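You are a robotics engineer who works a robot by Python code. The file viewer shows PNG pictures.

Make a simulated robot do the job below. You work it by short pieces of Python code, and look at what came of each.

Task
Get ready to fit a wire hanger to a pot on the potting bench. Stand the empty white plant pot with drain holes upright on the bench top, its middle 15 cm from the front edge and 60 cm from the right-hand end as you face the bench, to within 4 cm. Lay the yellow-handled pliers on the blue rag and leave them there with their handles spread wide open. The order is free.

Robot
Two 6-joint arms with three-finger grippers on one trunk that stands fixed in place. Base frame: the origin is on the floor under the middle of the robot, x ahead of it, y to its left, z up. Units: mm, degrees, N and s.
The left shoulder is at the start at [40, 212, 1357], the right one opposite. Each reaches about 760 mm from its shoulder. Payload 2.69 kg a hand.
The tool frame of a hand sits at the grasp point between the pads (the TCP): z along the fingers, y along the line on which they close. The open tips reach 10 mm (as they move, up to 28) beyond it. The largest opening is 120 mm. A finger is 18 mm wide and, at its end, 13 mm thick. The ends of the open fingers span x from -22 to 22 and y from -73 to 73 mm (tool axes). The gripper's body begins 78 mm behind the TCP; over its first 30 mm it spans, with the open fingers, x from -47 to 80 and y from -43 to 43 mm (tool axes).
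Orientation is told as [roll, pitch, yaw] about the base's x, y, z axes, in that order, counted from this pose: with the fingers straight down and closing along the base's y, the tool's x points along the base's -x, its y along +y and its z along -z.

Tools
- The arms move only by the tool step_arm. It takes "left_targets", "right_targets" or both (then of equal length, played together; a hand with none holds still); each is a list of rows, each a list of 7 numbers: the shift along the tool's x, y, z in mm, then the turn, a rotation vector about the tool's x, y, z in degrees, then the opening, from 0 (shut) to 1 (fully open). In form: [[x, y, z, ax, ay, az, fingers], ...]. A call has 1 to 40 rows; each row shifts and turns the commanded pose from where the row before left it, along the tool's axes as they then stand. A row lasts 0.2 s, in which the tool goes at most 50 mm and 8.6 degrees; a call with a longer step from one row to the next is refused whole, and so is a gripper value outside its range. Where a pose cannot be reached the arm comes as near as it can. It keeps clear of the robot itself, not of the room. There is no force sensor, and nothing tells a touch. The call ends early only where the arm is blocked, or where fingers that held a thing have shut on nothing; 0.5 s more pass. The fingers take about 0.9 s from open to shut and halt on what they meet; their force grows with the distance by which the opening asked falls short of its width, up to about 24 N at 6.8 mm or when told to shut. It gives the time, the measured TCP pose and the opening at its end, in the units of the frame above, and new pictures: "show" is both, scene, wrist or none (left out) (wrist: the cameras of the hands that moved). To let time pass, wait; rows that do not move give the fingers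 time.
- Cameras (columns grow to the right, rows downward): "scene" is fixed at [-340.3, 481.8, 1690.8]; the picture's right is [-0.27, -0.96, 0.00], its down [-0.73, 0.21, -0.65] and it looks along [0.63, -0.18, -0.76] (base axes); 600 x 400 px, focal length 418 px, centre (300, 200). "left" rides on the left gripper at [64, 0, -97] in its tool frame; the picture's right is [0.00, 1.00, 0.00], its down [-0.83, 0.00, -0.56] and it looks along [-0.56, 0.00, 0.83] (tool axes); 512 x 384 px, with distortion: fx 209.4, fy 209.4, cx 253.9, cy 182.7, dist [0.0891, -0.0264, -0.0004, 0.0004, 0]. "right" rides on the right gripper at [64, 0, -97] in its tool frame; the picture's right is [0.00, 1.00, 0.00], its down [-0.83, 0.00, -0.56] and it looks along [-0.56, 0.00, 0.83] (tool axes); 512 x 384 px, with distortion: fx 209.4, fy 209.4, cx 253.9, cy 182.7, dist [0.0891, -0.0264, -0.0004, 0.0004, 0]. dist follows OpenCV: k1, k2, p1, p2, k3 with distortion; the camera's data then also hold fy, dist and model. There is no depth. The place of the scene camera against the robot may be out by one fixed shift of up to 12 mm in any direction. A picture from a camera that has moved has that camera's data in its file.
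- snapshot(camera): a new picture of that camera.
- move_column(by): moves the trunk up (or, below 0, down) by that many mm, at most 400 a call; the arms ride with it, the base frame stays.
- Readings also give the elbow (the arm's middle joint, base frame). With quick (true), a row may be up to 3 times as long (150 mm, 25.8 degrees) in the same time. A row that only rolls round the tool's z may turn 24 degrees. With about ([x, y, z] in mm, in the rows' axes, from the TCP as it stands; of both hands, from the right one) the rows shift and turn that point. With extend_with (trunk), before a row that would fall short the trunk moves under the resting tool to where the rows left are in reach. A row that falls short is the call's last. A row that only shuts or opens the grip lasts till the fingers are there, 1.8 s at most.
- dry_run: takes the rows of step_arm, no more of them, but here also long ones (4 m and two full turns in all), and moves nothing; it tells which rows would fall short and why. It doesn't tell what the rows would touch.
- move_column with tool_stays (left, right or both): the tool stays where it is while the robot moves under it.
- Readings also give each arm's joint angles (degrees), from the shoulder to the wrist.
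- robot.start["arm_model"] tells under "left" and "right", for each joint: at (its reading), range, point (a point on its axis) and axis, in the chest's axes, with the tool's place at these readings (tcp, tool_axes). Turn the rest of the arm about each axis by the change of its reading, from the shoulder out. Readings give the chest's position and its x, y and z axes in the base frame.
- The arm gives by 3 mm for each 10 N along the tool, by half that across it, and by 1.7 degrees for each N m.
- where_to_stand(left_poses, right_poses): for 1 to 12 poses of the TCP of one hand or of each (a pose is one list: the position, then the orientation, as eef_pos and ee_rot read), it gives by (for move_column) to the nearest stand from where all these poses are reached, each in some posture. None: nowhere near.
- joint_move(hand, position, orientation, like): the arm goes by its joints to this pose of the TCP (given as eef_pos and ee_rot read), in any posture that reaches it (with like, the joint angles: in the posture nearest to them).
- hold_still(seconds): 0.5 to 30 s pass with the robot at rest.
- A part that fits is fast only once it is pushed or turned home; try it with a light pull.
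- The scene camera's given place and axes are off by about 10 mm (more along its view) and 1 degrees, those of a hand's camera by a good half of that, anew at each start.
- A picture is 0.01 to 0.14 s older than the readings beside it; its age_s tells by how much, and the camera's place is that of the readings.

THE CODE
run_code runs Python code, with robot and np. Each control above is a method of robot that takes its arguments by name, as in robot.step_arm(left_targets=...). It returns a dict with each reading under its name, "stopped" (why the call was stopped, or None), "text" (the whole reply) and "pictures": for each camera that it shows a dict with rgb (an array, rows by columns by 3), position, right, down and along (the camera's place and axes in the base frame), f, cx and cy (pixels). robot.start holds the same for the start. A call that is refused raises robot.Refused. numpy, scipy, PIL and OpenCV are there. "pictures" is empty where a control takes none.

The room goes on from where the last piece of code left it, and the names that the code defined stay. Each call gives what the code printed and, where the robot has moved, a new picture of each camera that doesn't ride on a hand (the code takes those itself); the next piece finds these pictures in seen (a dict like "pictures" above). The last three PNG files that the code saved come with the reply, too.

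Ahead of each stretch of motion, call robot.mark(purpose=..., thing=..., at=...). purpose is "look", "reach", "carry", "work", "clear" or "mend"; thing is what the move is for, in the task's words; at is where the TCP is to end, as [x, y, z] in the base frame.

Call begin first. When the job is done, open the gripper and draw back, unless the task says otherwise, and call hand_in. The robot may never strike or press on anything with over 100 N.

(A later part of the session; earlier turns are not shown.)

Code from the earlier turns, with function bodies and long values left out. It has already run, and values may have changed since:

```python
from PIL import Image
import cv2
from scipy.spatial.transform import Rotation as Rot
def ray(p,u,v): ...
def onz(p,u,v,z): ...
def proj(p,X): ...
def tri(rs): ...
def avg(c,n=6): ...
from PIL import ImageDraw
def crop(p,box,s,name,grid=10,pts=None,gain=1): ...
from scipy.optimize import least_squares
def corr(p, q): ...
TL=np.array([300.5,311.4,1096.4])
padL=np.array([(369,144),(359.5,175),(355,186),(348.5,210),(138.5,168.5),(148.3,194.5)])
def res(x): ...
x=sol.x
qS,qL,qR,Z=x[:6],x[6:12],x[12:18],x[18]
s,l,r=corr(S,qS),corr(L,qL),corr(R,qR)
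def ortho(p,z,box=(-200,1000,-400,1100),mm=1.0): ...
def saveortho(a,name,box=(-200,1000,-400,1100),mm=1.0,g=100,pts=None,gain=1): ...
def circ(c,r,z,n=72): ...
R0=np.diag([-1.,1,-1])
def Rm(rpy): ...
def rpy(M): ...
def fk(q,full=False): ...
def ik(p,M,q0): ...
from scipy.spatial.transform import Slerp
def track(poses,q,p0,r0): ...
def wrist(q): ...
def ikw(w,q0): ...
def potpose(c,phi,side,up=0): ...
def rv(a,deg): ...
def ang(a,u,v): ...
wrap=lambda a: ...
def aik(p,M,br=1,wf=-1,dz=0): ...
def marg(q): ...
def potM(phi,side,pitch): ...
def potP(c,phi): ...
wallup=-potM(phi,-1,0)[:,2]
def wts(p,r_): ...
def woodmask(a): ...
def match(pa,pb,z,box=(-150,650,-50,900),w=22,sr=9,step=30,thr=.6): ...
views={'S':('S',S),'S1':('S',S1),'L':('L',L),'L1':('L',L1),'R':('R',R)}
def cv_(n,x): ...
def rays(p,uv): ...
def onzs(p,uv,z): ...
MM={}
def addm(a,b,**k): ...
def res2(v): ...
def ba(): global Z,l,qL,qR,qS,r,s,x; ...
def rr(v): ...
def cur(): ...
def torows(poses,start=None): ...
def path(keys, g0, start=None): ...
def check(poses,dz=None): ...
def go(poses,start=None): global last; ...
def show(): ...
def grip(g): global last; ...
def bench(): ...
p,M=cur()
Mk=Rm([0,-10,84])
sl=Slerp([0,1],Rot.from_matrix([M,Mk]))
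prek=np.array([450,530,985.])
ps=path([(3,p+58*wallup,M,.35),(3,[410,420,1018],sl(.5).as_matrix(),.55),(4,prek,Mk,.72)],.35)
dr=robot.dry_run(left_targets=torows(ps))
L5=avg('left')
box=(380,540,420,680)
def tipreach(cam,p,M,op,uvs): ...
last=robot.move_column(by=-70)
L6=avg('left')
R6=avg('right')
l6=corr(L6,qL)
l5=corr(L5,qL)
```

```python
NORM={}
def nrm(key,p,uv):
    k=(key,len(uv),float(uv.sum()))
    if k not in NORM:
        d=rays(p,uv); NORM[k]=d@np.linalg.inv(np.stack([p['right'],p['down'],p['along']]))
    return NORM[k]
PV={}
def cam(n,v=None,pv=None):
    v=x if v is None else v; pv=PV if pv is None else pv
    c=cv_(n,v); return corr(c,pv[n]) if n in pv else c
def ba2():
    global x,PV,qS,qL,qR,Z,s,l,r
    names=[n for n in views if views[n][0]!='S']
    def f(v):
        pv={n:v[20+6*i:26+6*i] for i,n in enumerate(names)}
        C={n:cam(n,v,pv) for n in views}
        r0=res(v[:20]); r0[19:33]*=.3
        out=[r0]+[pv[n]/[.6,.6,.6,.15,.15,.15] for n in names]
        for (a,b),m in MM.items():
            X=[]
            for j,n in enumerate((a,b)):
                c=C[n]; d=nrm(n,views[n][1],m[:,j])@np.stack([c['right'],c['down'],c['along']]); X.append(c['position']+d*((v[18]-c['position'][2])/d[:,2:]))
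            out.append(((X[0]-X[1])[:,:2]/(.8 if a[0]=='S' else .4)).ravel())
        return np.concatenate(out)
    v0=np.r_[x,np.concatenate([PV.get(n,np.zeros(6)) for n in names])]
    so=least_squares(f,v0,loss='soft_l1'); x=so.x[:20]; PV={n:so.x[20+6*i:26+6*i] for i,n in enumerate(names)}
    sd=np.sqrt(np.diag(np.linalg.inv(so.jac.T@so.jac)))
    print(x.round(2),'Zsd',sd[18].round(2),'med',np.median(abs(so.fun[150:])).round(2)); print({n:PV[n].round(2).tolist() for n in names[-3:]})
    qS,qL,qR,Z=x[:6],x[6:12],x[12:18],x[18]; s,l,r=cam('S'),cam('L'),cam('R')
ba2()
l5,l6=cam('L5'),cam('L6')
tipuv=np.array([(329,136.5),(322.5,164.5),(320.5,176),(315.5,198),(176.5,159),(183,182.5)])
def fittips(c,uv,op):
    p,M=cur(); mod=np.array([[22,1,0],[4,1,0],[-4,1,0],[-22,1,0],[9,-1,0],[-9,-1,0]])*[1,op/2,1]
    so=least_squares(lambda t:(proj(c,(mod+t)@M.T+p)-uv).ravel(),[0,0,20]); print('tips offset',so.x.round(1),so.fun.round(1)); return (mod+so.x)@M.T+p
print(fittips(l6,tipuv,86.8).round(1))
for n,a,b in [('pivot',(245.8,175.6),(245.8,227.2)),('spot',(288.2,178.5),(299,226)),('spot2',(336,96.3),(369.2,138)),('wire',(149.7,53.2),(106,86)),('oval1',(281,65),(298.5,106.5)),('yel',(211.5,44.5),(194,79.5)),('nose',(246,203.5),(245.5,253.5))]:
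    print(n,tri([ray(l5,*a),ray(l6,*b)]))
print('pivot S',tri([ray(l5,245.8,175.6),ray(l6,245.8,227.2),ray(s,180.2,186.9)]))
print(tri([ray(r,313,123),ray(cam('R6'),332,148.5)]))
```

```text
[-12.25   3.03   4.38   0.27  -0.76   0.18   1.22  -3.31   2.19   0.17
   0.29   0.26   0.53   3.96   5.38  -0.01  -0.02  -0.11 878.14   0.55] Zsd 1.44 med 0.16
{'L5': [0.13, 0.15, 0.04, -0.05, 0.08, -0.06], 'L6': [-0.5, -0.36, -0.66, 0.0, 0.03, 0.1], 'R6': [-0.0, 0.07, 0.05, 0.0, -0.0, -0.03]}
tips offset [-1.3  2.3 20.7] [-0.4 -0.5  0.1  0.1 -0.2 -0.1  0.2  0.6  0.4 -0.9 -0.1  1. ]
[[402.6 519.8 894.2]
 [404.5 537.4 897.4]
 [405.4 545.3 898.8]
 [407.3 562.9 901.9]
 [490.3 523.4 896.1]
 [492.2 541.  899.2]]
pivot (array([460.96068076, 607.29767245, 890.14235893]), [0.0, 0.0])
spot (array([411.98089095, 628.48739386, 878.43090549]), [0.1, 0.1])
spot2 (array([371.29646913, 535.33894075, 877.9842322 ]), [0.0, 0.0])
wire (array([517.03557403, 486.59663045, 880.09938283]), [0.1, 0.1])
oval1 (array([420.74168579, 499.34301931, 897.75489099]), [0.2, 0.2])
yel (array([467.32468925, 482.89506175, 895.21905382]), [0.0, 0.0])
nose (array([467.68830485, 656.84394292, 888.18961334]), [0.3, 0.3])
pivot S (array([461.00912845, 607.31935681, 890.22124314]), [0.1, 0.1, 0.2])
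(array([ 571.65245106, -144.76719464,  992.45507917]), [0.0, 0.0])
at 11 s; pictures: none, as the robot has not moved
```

```python
Mk2=Rm([0,-8,82.5]); gk=np.array([453,542.5,909.5])
ps=path([(3,gk,Mk2,.62)],.72); check(ps)
print(robot.dry_run(left_targets=torows(ps))['text'])
for u in [(184.5,291),(277.5,347.5),(98,391.5),(242,399)]: print(onz(s,*u,Z+1).round())
```

```text
[451. 534. 916.] [ 0. -9. 83.] 0.69 [ 48.  35.  39.  14. -87.  57.] 19
[452. 540. 912.] [ 0. -9. 83.] 0.65 [ 52.  35.  32.  14. -84.  54.] 12
[453. 542. 910.] [ 0. -8. 82.] 0.62 [ 55.  35.  26.  13. -81.  52.] 6
every row is in reach
[159. 626. 879.]
[-15. 461. 879.]
[ -6. 798. 879.]
[-90. 545. 879.]
at 11 s; pictures: scene
```

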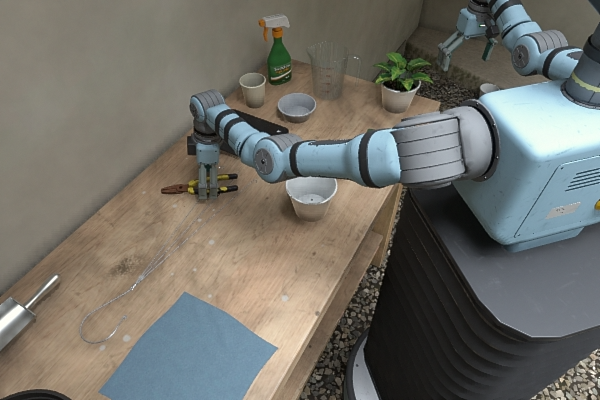

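```python
gk=np.array([454,542,910.])
ps=path([(3,gk,Mk2,.62)],.72)
go(ps)
L7=avg('left'); views['L7']=('L',L7)
for a in ['L5','L6']: addm(a,'L7',w=14,step=15)
ba2(); l7=cam('L7')
crop(L7,(0,0,512,384),3,'a.png',grid=20,gain=1.3)
```

```text
{'stopped': None, 't': 12.3, 'left_eef_pos': [453.5, 542.2, 910.3], 'left_ee_rot': [0.1, -7.9, 82.6], 'left_opening': 74.3, 'left_joint angles': [54.9, 35.2, 0.0, 25.6, 13.1, -81.1, 51.9], 'chest position': [0.0, -0.4, 1287.6], 'right_eef_pos': [553.2, -212.0, 1067.0]}
L5 L7 34
L6 L7 34
[-12.55   2.61   5.35   0.27  -0.75   0.19   1.3   -3.27   1.92   0.18
   0.3    0.29   0.51   4.05   5.22  -0.02  -0.01  -0.1  878.9    0.71] Zsd 1.39 med 0.17
{'L6': [-0.24, -0.19, -0.88, -0.01, 0.01, 0.09], 'R6': [-0.01, 0.09, 0.0, -0.0, 0.0, -0.03], 'L7': [-0.94, -0.52, 0.41, 0.07, 0.08, 0.05]}
at 12 s; pictures: scene, a.png
```

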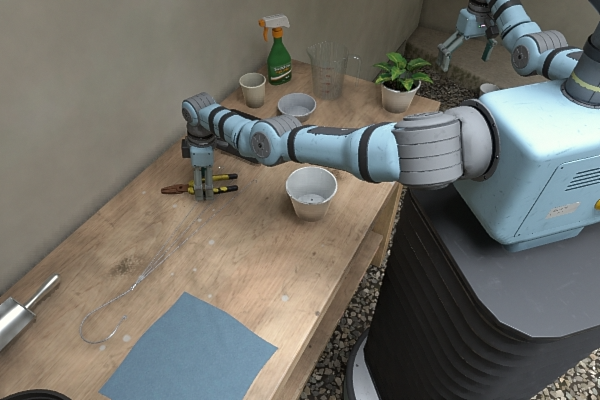

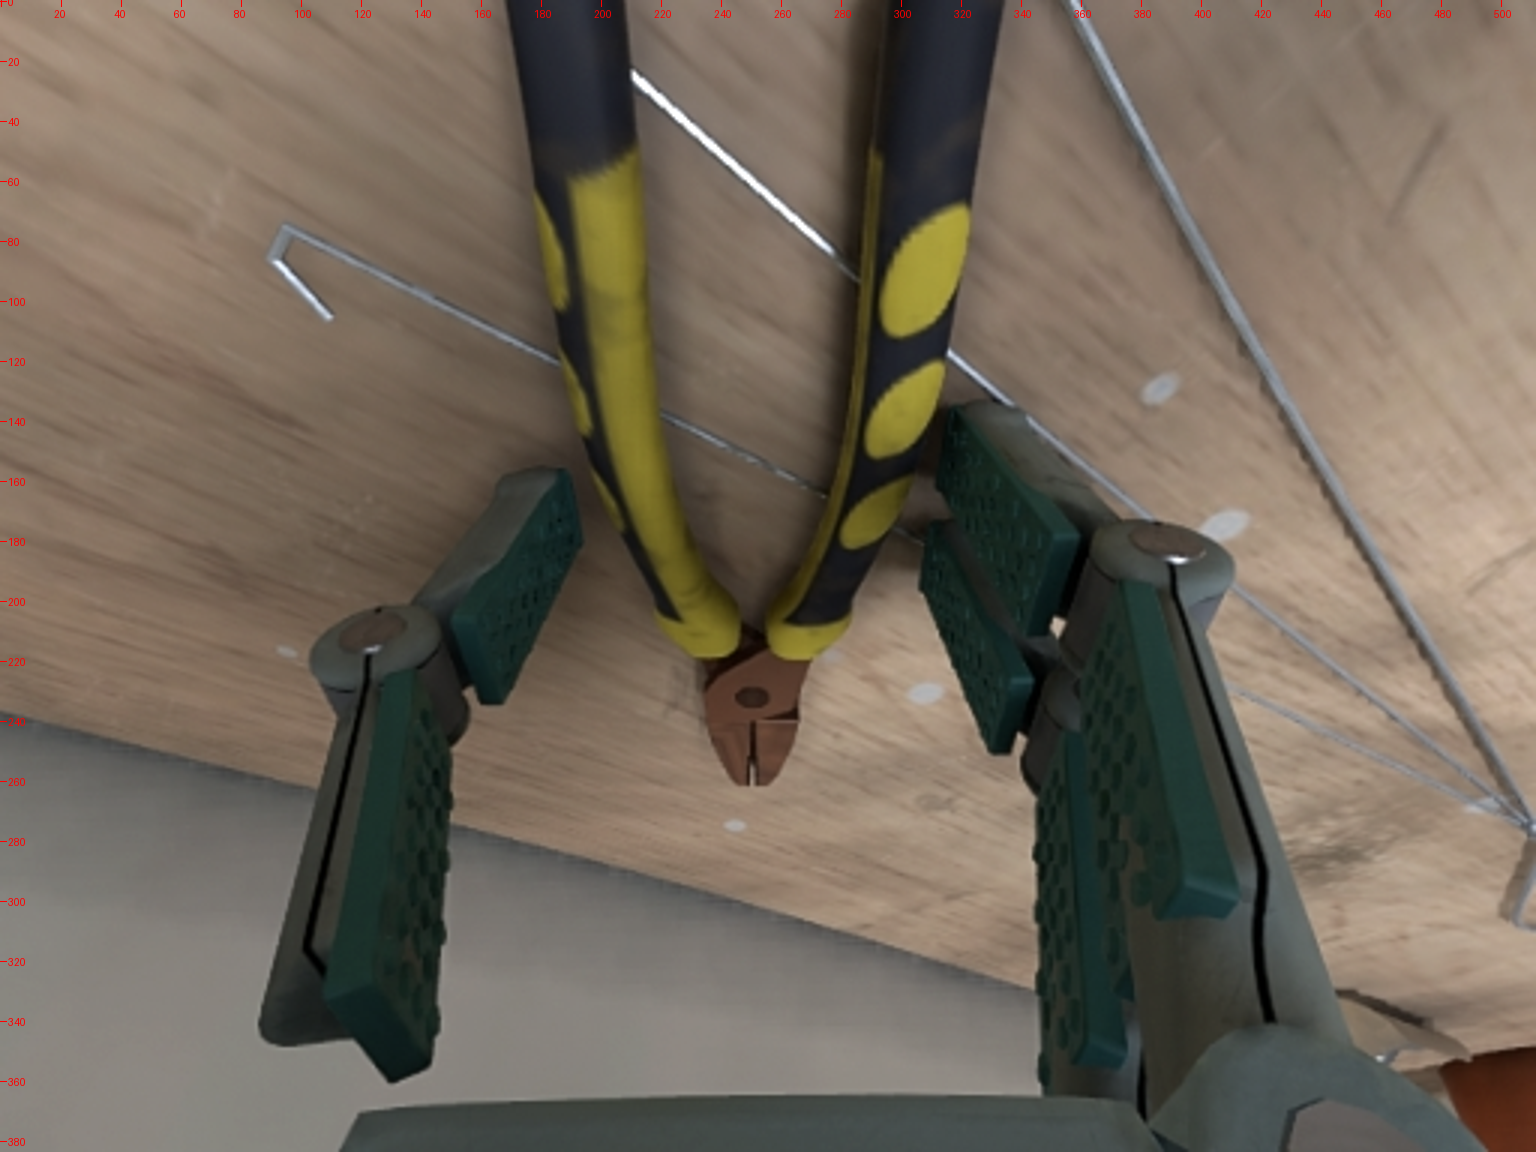

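```python
print(fittips(l7,np.array([(316.5,135),(311.5,162),(309.5,174),(305.5,195.5),(188,156.5),(193.8,180)]),74.3).round(1))
grip(0)
L8=avg('left')
crop(L8,(0,0,512,384),3,'a.png',grid=20,gain=1.3)
```

```text
tips offset [ 0.1  2.4 23. ] [-0.4 -1.  -0.2  0.3 -0.1 -0.5  0.2  0.6  0.6 -0.4 -0.1  1.3]
[[411.8 528.7 884.6]
 [414.1 546.4 887.1]
 [415.1 554.3 888.2]
 [417.4 571.9 890.6]
 [487.1 531.9 886.2]
 [489.4 549.6 888.7]]
{'stopped': None, 't': 13.3, 'left_eef_pos': [453.1, 542.7, 910.6], 'left_ee_rot': [0.0, -8.1, 82.6], 'left_opening': 57.8, 'left_joint angles': [54.6, 35.2, 0.0, 26.2, 13.1, -81.3, 52.0], 'chest position': [-0.4, -0.4, 1287.5], 'right_eef_pos': [552.9, -212.1, 1067.1]}
at 13 s; pictures: scene, a.png
```

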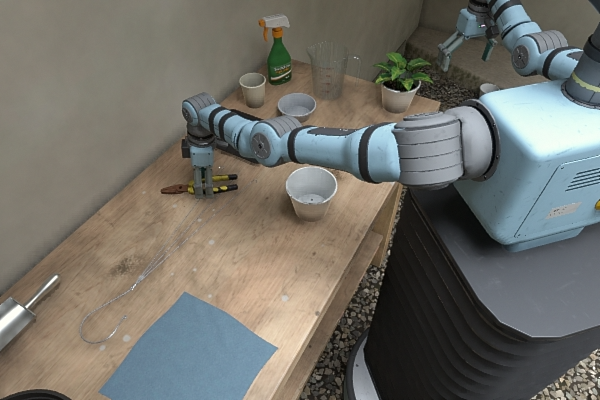

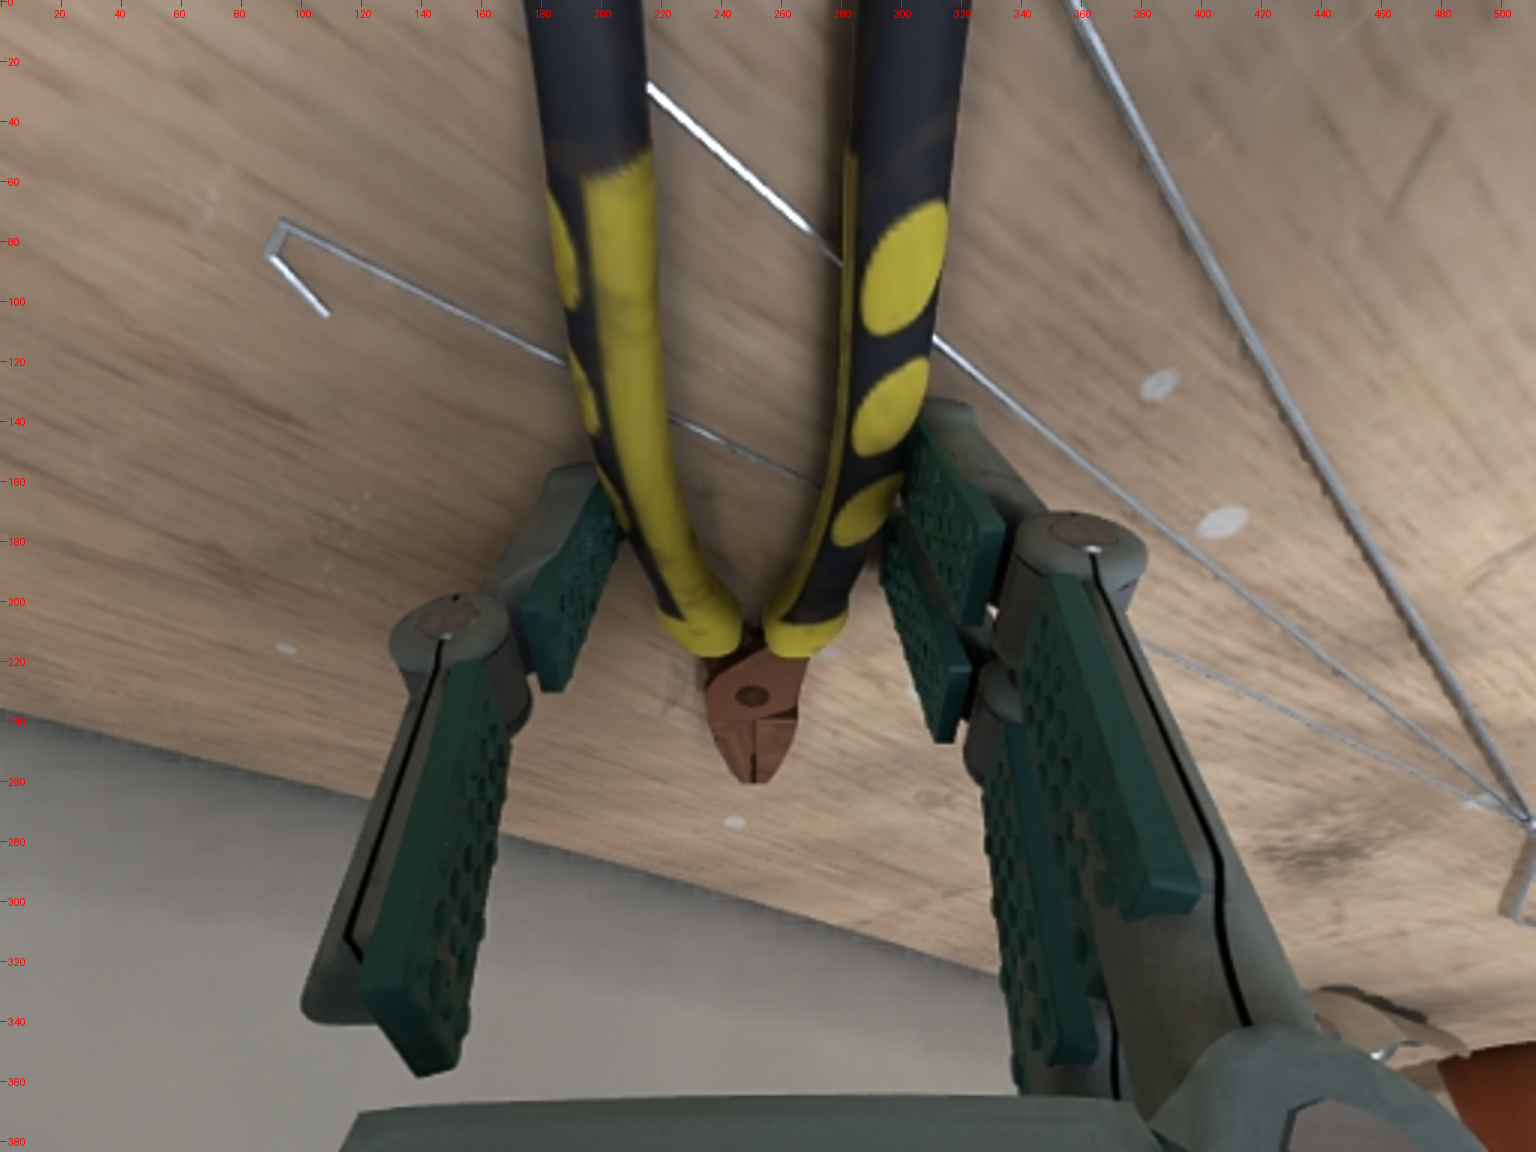

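```python
print(last['trunk travel left (down, up)'])
robot.mark(purpose='carry',thing='yellow-handled pliers',at=[10,642,910])
last=robot.move_column(by=last['trunk travel left (down, up)'][1]-1); show()
print(last['trunk travel left (down, up)'])
L9=avg('left')
crop(L9,(0,0,512,384),3,'a.png',grid=20,gain=1.3)
```

```text
[-414.0, 84.0]
{'stopped': None, 't': 15.2, 'left_eef_pos': [454.0, 542.9, 992.3], 'left_ee_rot': [0.0, -8.1, 82.6], 'left_opening': 55.9, 'left_joint angles': [54.6, 35.2, 0.0, 26.1, 13.1, -81.2, 52.0], 'chest position': [0.3, 1.3, 1370.4], 'right_eef_pos': [553.3, -211.7, 1147.4]}
[-497.0, 1.0]
at 15 s; pictures: scene, a.png
```

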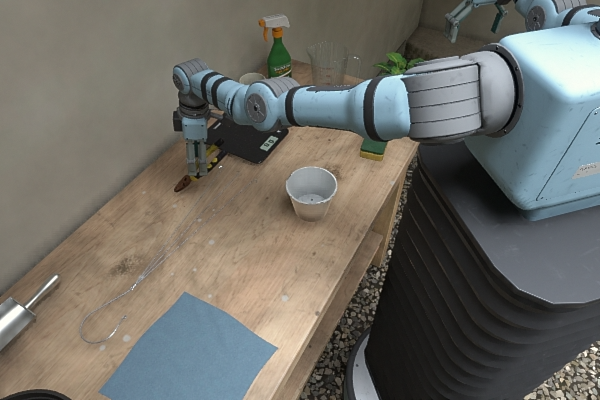

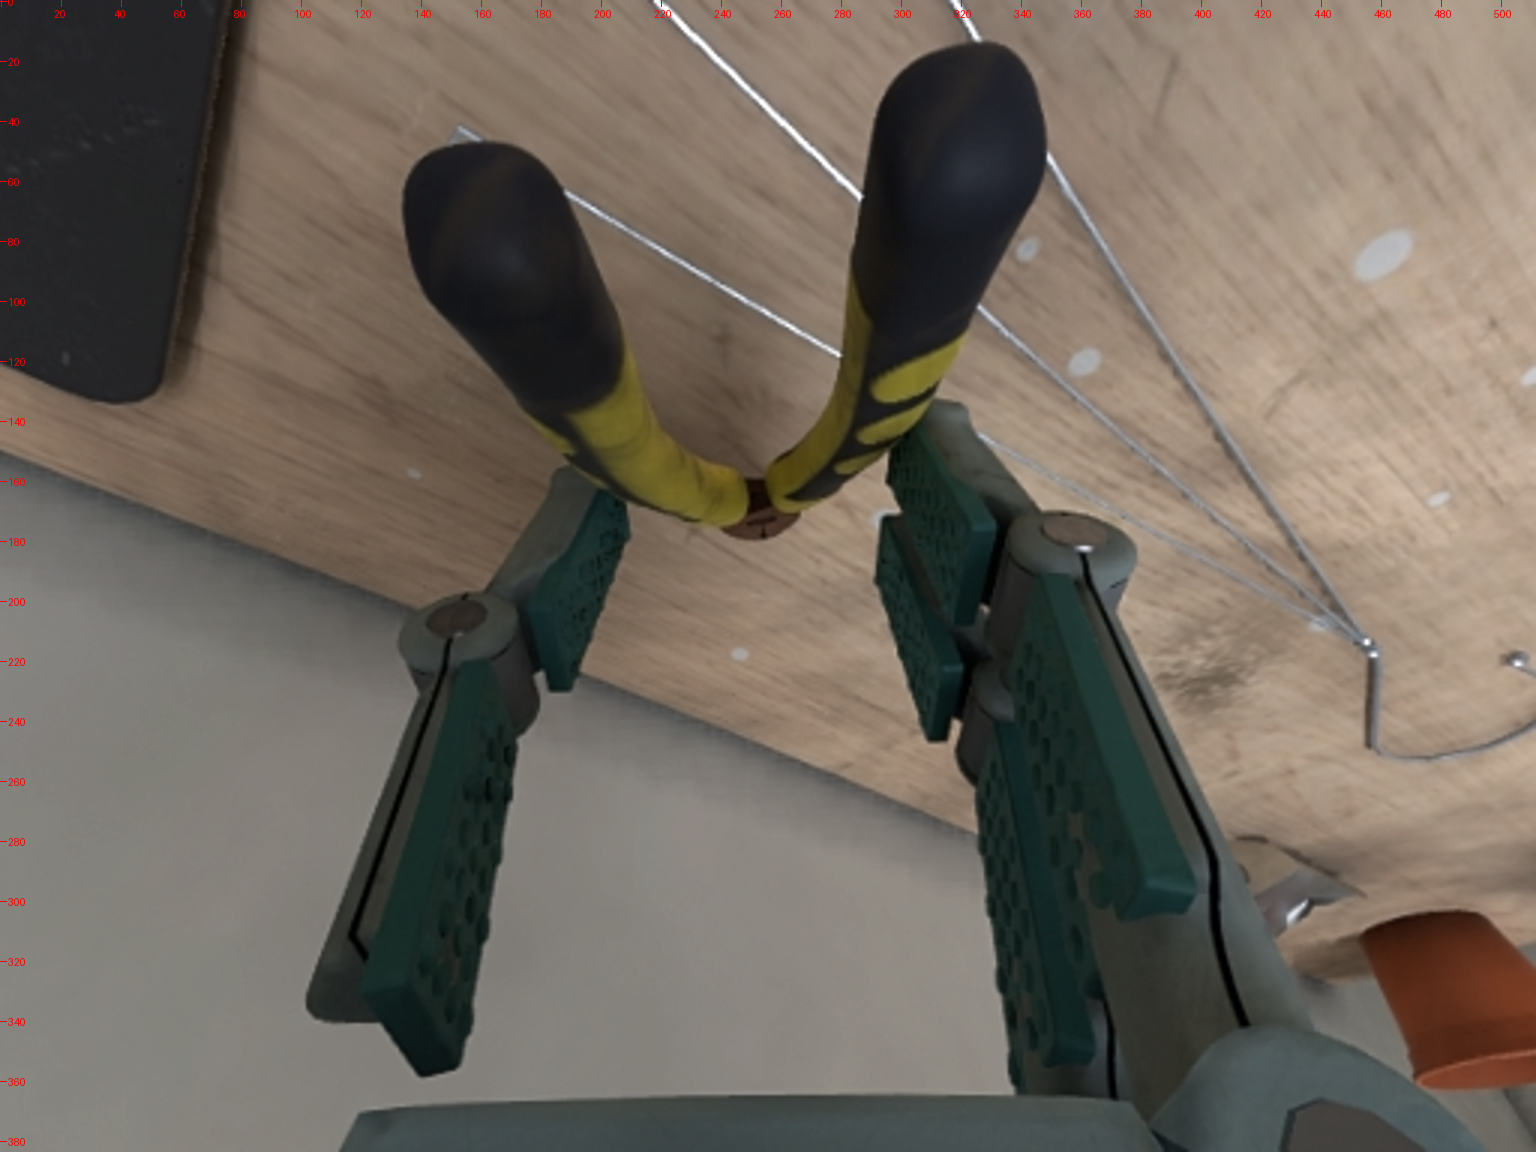

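```python
S9=avg('scene')
crop(S9,(145,120,265,220),9,'a.png',gain=1.4)
l9=corr(L9,qL)
print(tri([ray(l9,254,178.5),ray(s,176,190.5)]))
print(onz(l9,254,178.5,Z+8), onz(l9,153,41.5,Z+2),onz(cam('L5'),149.7,53.2,Z+2))
for t,d in [('l',(160,72)),('r',(322,40))]: print(ray(l9,*d))
```

```text
(array([458.007222  , 621.35612171, 887.33680259]), [3.1, 3.1])
[459.77946712 625.25975687 886.8986705 ] [516.86779313 486.79897844 880.8986705 ] [516.50180302 486.41564791 880.8986705 ]
(array([ 440.64063395,  466.73627988, 1073.19665982]), array([ 0.37816996,  0.18751372, -0.90654624]))
(array([ 440.64063395,  466.73627988, 1073.19665982]), array([-0.24241208,  0.1775531 , -0.95378786]))
at 15 s; pictures: a.png
```

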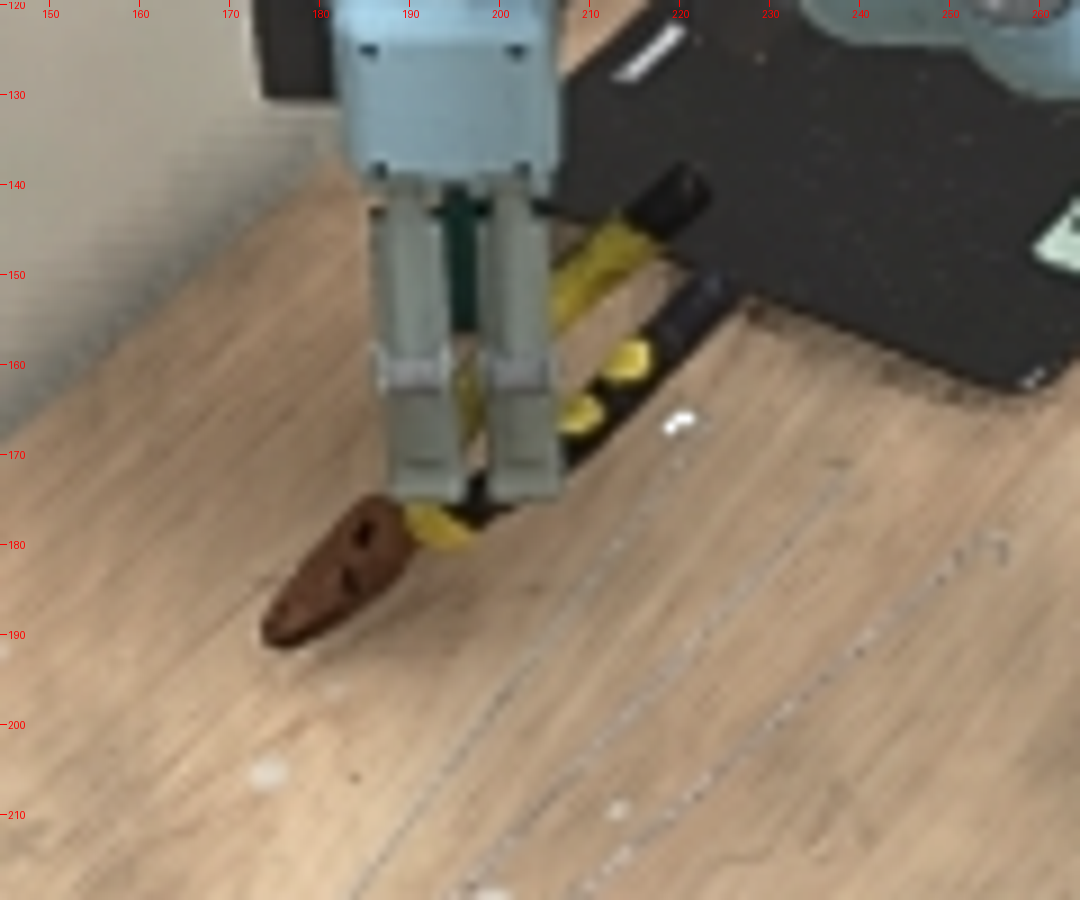

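```python
robot.mark(purpose='mend',thing='yellow-handled pliers',at=[449,508,911])
last=robot.move_column(by=-112,tool_stays='left'); show()
L10=avg('left'); R10=avg('right',2)
crop(L10,(0,0,512,384),2,'a.png',grid=20,gain=1.3)
crop(R10,(0,0,512,384),2,'c.png',grid=20)
# outline of the shut pliers, from the picture at the first grip
l8=corr(L8,qL)
def plview(c,piv,az,z,name,mm=.2,sr=(-60,160),wr=50,gain=1.5):
    u=np.array([np.cos(np.radians(az)),np.sin(np.radians(az)),0]); n=np.array([-u[1],u[0],0])
    Sg,W=np.meshgrid(np.arange(sr[0],sr[1],mm),np.arange(-wr,wr,mm))
    Pt=np.r_[piv[:2],z]-Sg.ravel()[:,None]*u+W.ravel()[:,None]*n
    uv=proj(c,Pt).reshape(*Sg.shape,2).astype(np.float32)
    im=Image.fromarray(np.clip(cv2.remap(c['rgb'],uv[...,0],uv[...,1],cv2.INTER_CUBIC)*gain,0,255).astype(np.uint8)); d=ImageDraw.Draw(im)
    for a in range(sr[0],sr[1],10):
        d.text(((a-sr[0])/mm-5,2),str(a),fill='red')
        for b in range(-wr,wr,10):
            X,Y=(a-sr[0])/mm,(b+wr)/mm; d.line([X-2,Y,X+2,Y],fill='red'); d.line([X,Y-2,X,Y+2],fill='red')
    for b in range(-wr,wr,10): d.text((4,(b+wr)/mm-5),str(b),fill='red')
    im.save(name)
plview(l8,[461,607.3],82.7,887.5,'b.png')
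```

```text
{'stopped': None, 't': 17.5, 'left_eef_pos': [453.7, 543.4, 992.5], 'left_ee_rot': [0.0, -8.1, 82.6], 'left_opening': 55.9, 'left_joint angles': [56.5, 39.2, 0.0, 48.1, 14.8, -105.0, 53.9], 'chest position': [0.1, 1.0, 1257.8], 'right_eef_pos': [552.5, -211.2, 1037.9]}
at 18 s; pictures: scene, a.png, c.png, b.png
```

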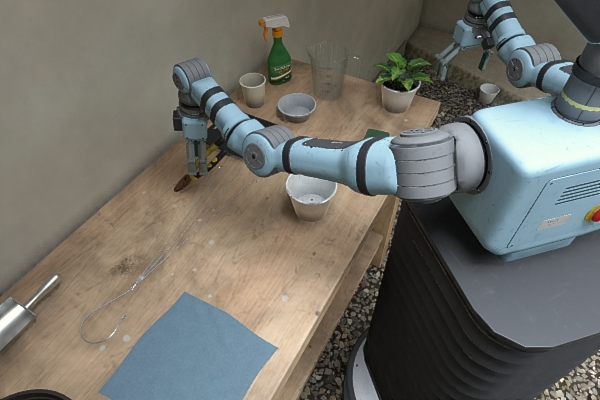

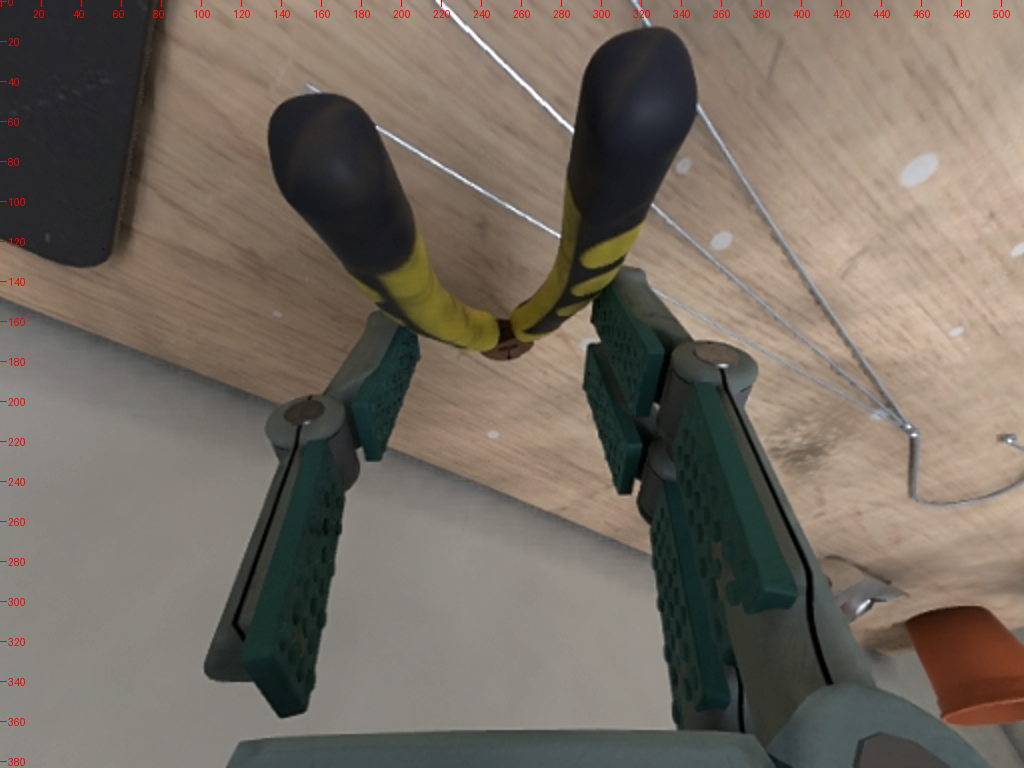

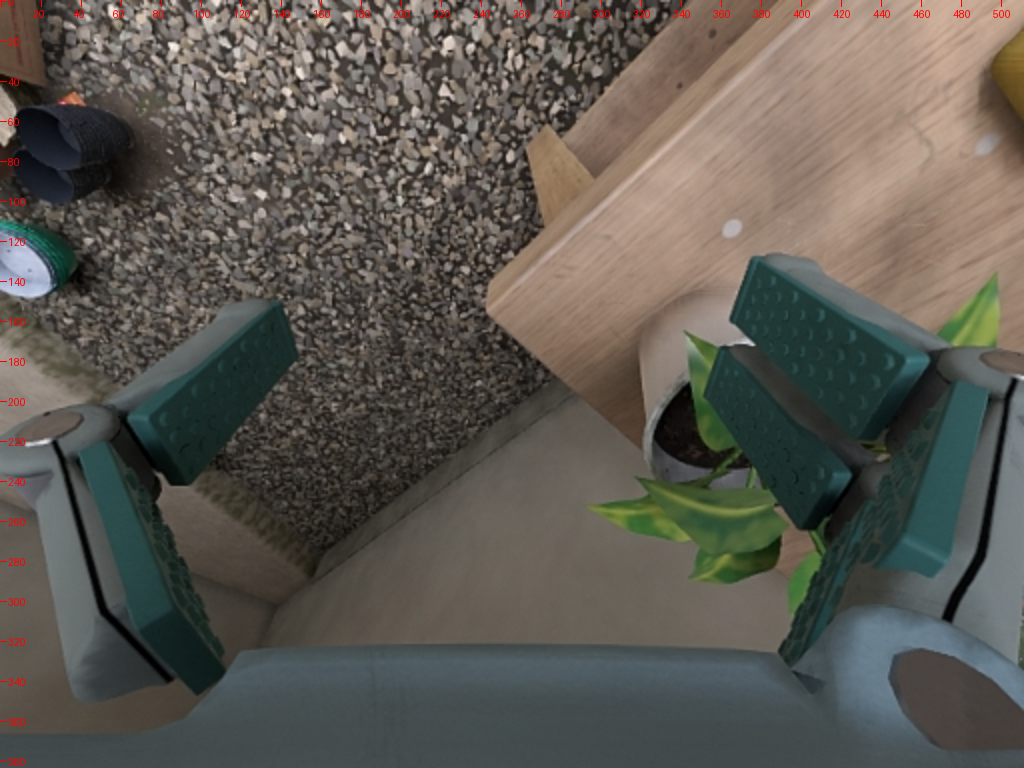

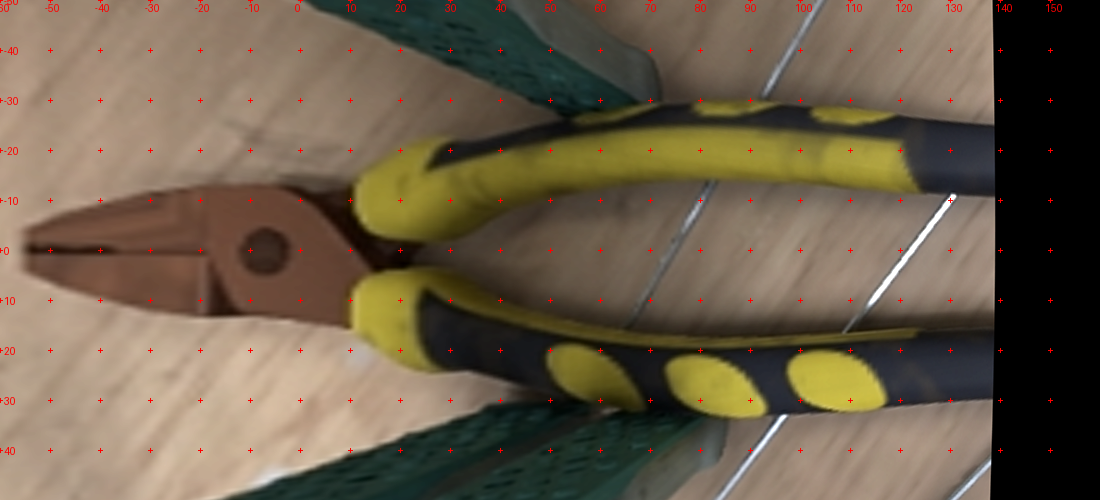

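```python
p,M=cur(); off=np.array([13,0,23.]); G=p+M@off; N=np.array([460,620,879.]); v=G-N; Lr=np.linalg.norm(v); h=np.r_[v[:2],0]/np.linalg.norm(v[:2])
a0=np.arcsin(v[2]/Lr); a1=np.arcsin((888-879)/Lr); ps=[]
for t in np.linspace(0,1,9)[1:]:
    e=t*t*(3-2*t); a=a0+(a1-a0)*e; Mi=Rm([0,-8+3*e,82.6]); ps.append((N+Lr*(h*np.cos(a)+np.array([0,0,np.sin(a)]))-Mi@off,Mi,0))
check(ps); go(ps)
L11=avg('left'); views['L11']=('L',L11)
for a in ['L5','L6','L7','L4']: addm(a,'L11',w=14,step=15)
ba2(); l11=cam('L11')
crop(L11,(0,0,512,384),3,'a.png',grid=20,gain=1.3)
```

```text
[453. 541. 990.] [ 0. -8. 83.] 0 [  56.   39.   48.   15. -105.   54.] 10
[453. 534. 982.] [ 0. -8. 83.] 0 [  54.   39.   50.   16. -105.   55.] 10
[452. 526. 970.] [ 0. -7. 83.] 0 [  52.   38.   52.   18. -105.   57.] 10
[452. 518. 956.] [ 0. -7. 83.] 0 [  50.   38.   53.   19. -104.   58.] 11
[451. 513. 940.] [ 0. -6. 83.] 0 [  48.   37.   52.   19. -102.   59.] 13
[451. 509. 926.] [ 0. -5. 83.] 0 [  47.   36.   51.   20. -100.   59.] 15
[451. 508. 916.] [ 0. -5. 83.] 0 [ 47.  36.  49.  20. -98.  59.] 17
[451. 508. 912.] [-0. -5. 83.] 0 [ 47.  36.  49.  20. -98.  59.] 17
{'stopped': None, 't': 19.4, 'left_eef_pos': [449.9, 507.8, 918.0], 'left_ee_rot': [-0.3, -5.3, 82.4], 'left_opening': 54.7, 'left_joint angles': [46.9, 36.1, 0.0, 48.8, 19.9, -97.9, 58.5], 'chest position': [-0.3, -1.1, 1258.9], 'right_eef_pos': [551.0, -214.0, 1037.9]}
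L5 L11 45
L6 L11 36
L7 L11 57
L4 L11 0
[-12.91   2.44   6.04   0.27  -0.74   0.19   1.47  -3.18   1.61   0.15
   0.27   0.28   0.5    4.19   5.    -0.02  -0.01  -0.1  879.35   0.97] Zsd 1.41 med 0.2
{'R6': [-0.01, 0.1, -0.01, -0.0, 0.0, -0.03], 'L7': [-0.61, -0.8, 0.65, -0.01, 0.01, -0.01], 'L11': [-0.08, -0.04, -0.64, -0.05, -0.09, 0.0]}
at 20 s; pictures: scene, a.png
```

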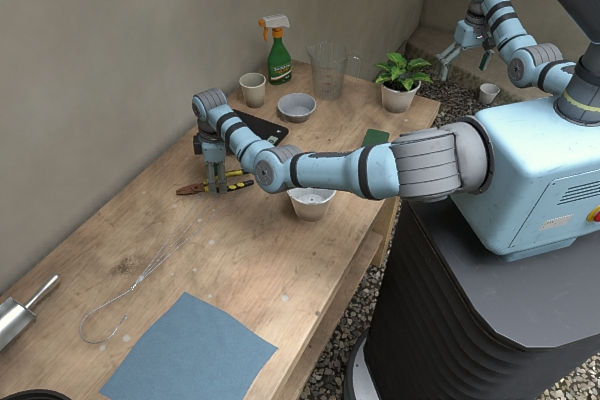

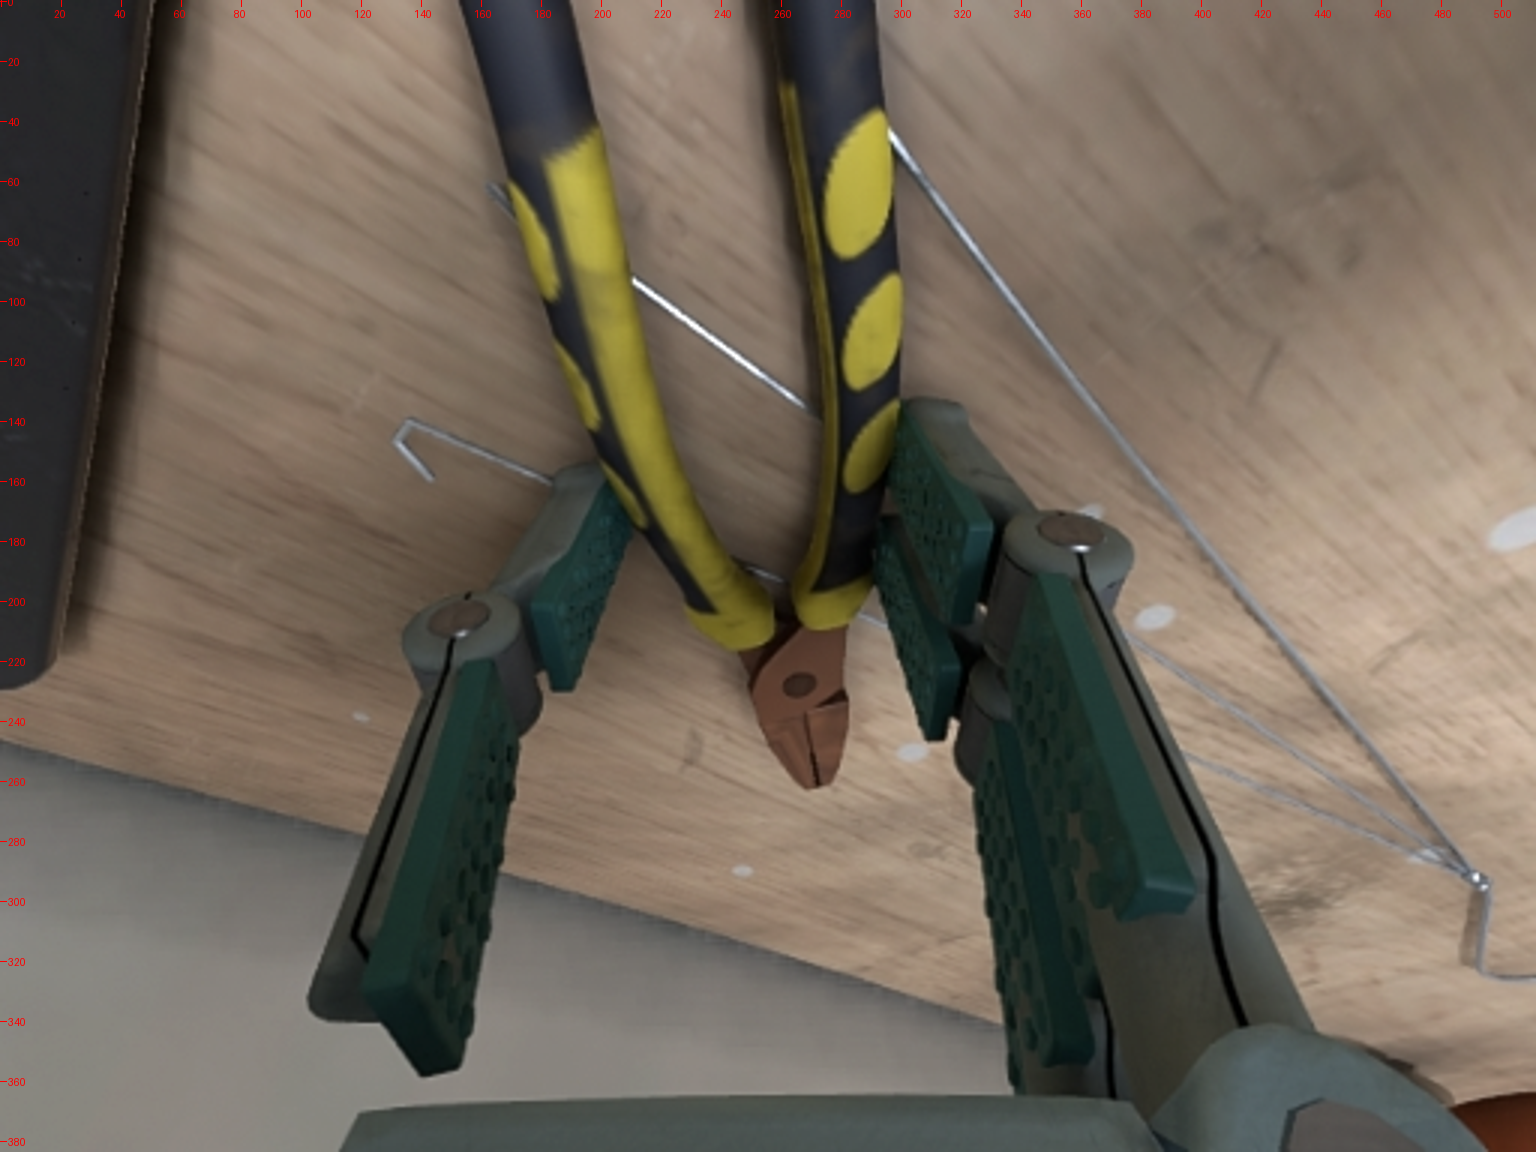

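```python
grip(.68)
L12=avg('left'); views['L12']=('L',L12)
for a in ['L5','L6','L7']: addm(a,'L12',w=14,step=15)
ba2(); l12=cam('L12')
crop(L12,(0,0,512,384),3,'a.png',grid=20,gain=1.3)
box=(380,540,400,660)
saveortho(ortho(l12,Z+10,box,.25),'b.png',box,.25,20,gain=1.4)
```

```text
{'stopped': None, 't': 20.4, 'left_eef_pos': [449.0, 506.8, 912.2], 'left_ee_rot': [-0.1, -5.0, 82.5], 'left_opening': 81.3, 'left_joint angles': [46.3, 35.9, 0.0, 48.7, 20.0, -97.4, 58.7], 'chest position': [-1.0, -0.2, 1258.8], 'right_eef_pos': [552.3, -212.7, 1037.5]}
L5 L12 41
L6 L12 42
L7 L12 33
[-13.12   2.25   6.18   0.26  -0.73   0.19   1.48  -3.14   1.43   0.15
   0.28   0.28   0.49   4.25   4.91  -0.02  -0.01  -0.1  879.62   1.07] Zsd 1.39 med 0.2
{'L7': [-0.66, -0.69, 0.7, -0.01, 0.04, -0.01], 'L11': [-0.11, 0.03, -0.56, -0.07, -0.08, 0.0], 'L12': [-0.15, -0.34, -0.2, 0.05, 0.02, 0.02]}
at 20 s; pictures: scene, a.png, b.png
```

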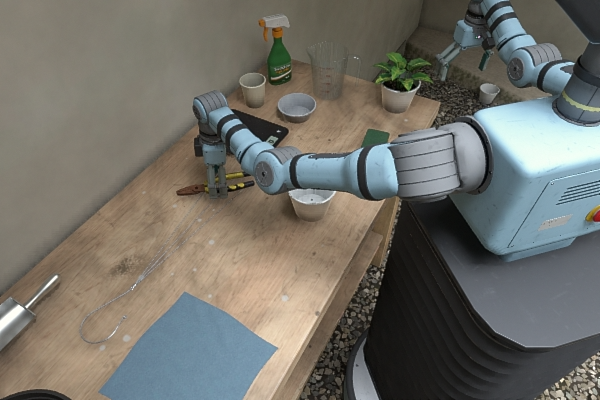

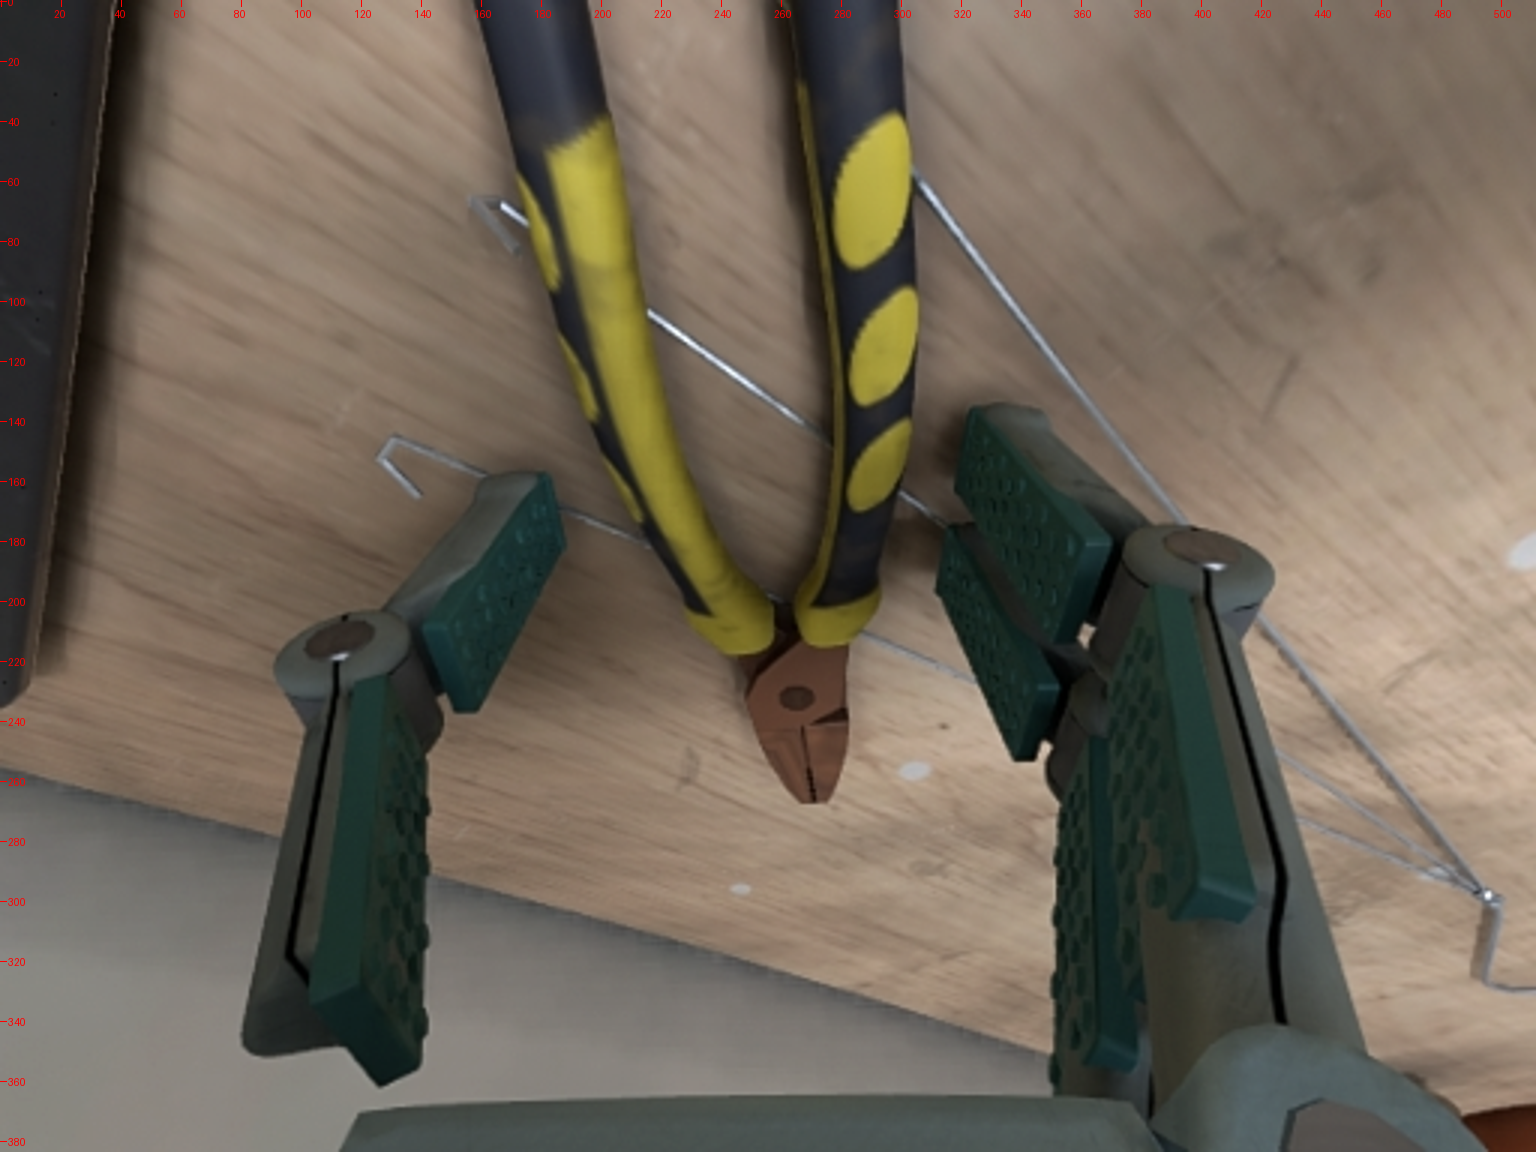

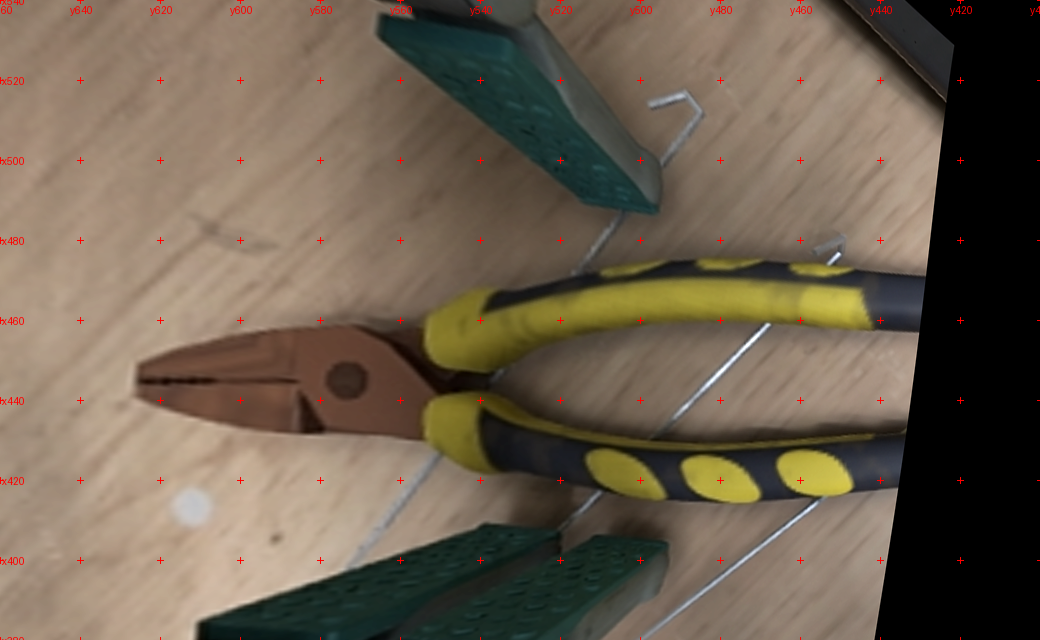

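```python
cmd=(ps[-1][0],ps[-1][1])
Mk3=Rm([0,-3.5,79.5]); gk=np.array([449.4,525.5,910.3])
ps=path([(3,gk,Mk3,.57)],.68); check(ps)
print(robot.dry_run(left_targets=torows(ps))['text'])
robot.mark(purpose='mend',thing='yellow-handled pliers',at=gk.round().tolist())
go(ps)
L13=avg('left'); views['L13']=('L',L13)
for a in ['L12','L6','L7']: addm(a,'L13',w=14,step=15)
ba2(); l13=cam('L13')
crop(L13,(100,60,420,300),4,'a.png',grid=20,gain=1.5)
saveortho(ortho(l13,Z+9,box,.25),'b.png',box,.25,20,gain=1.4)
```

```text
[449. 512. 912.] [-0. -5. 81.] 0.64 [ 47.  36.  47.  20. -97.  57.] 18
[449. 521. 911.] [-0. -4. 80.] 0.61 [ 49.  37.  42.  20. -95.  54.] 20
[449. 526. 910.] [ 0. -3. 80.] 0.57 [ 51.  37.  38.  19. -93.  51.] 18
every row is in reach
{'stopped': None, 't': 21.4, 'left_eef_pos': [449.7, 527.7, 910.7], 'left_ee_rot': [0.2, -3.5, 79.6], 'left_opening': 67.8, 'left_joint angles': [52.4, 36.8, 0.0, 36.5, 18.7, -92.3, 50.6], 'chest position': [-0.6, 0.6, 1258.3], 'right_eef_pos': [552.6, -212.5, 1037.2]}
L12 L13 37
L6 L13 25
L7 L13 39
[-13.4    2.14   6.57   0.26  -0.71   0.21   1.55  -3.06   1.33   0.16
   0.27   0.3    0.49   4.31   4.82  -0.02  -0.01  -0.1  879.83   1.18] Zsd 1.37 med 0.19
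{'L11': [-0.12, -0.03, -0.62, -0.07, -0.09, 0.0], 'L12': [-0.19, -0.39, -0.24, 0.04, 0.01, 0.01], 'L13': [0.17, 0.3, 0.1, 0.05, 0.04, 0.01]}
at 21 s; pictures: scene, a.png, b.png
```

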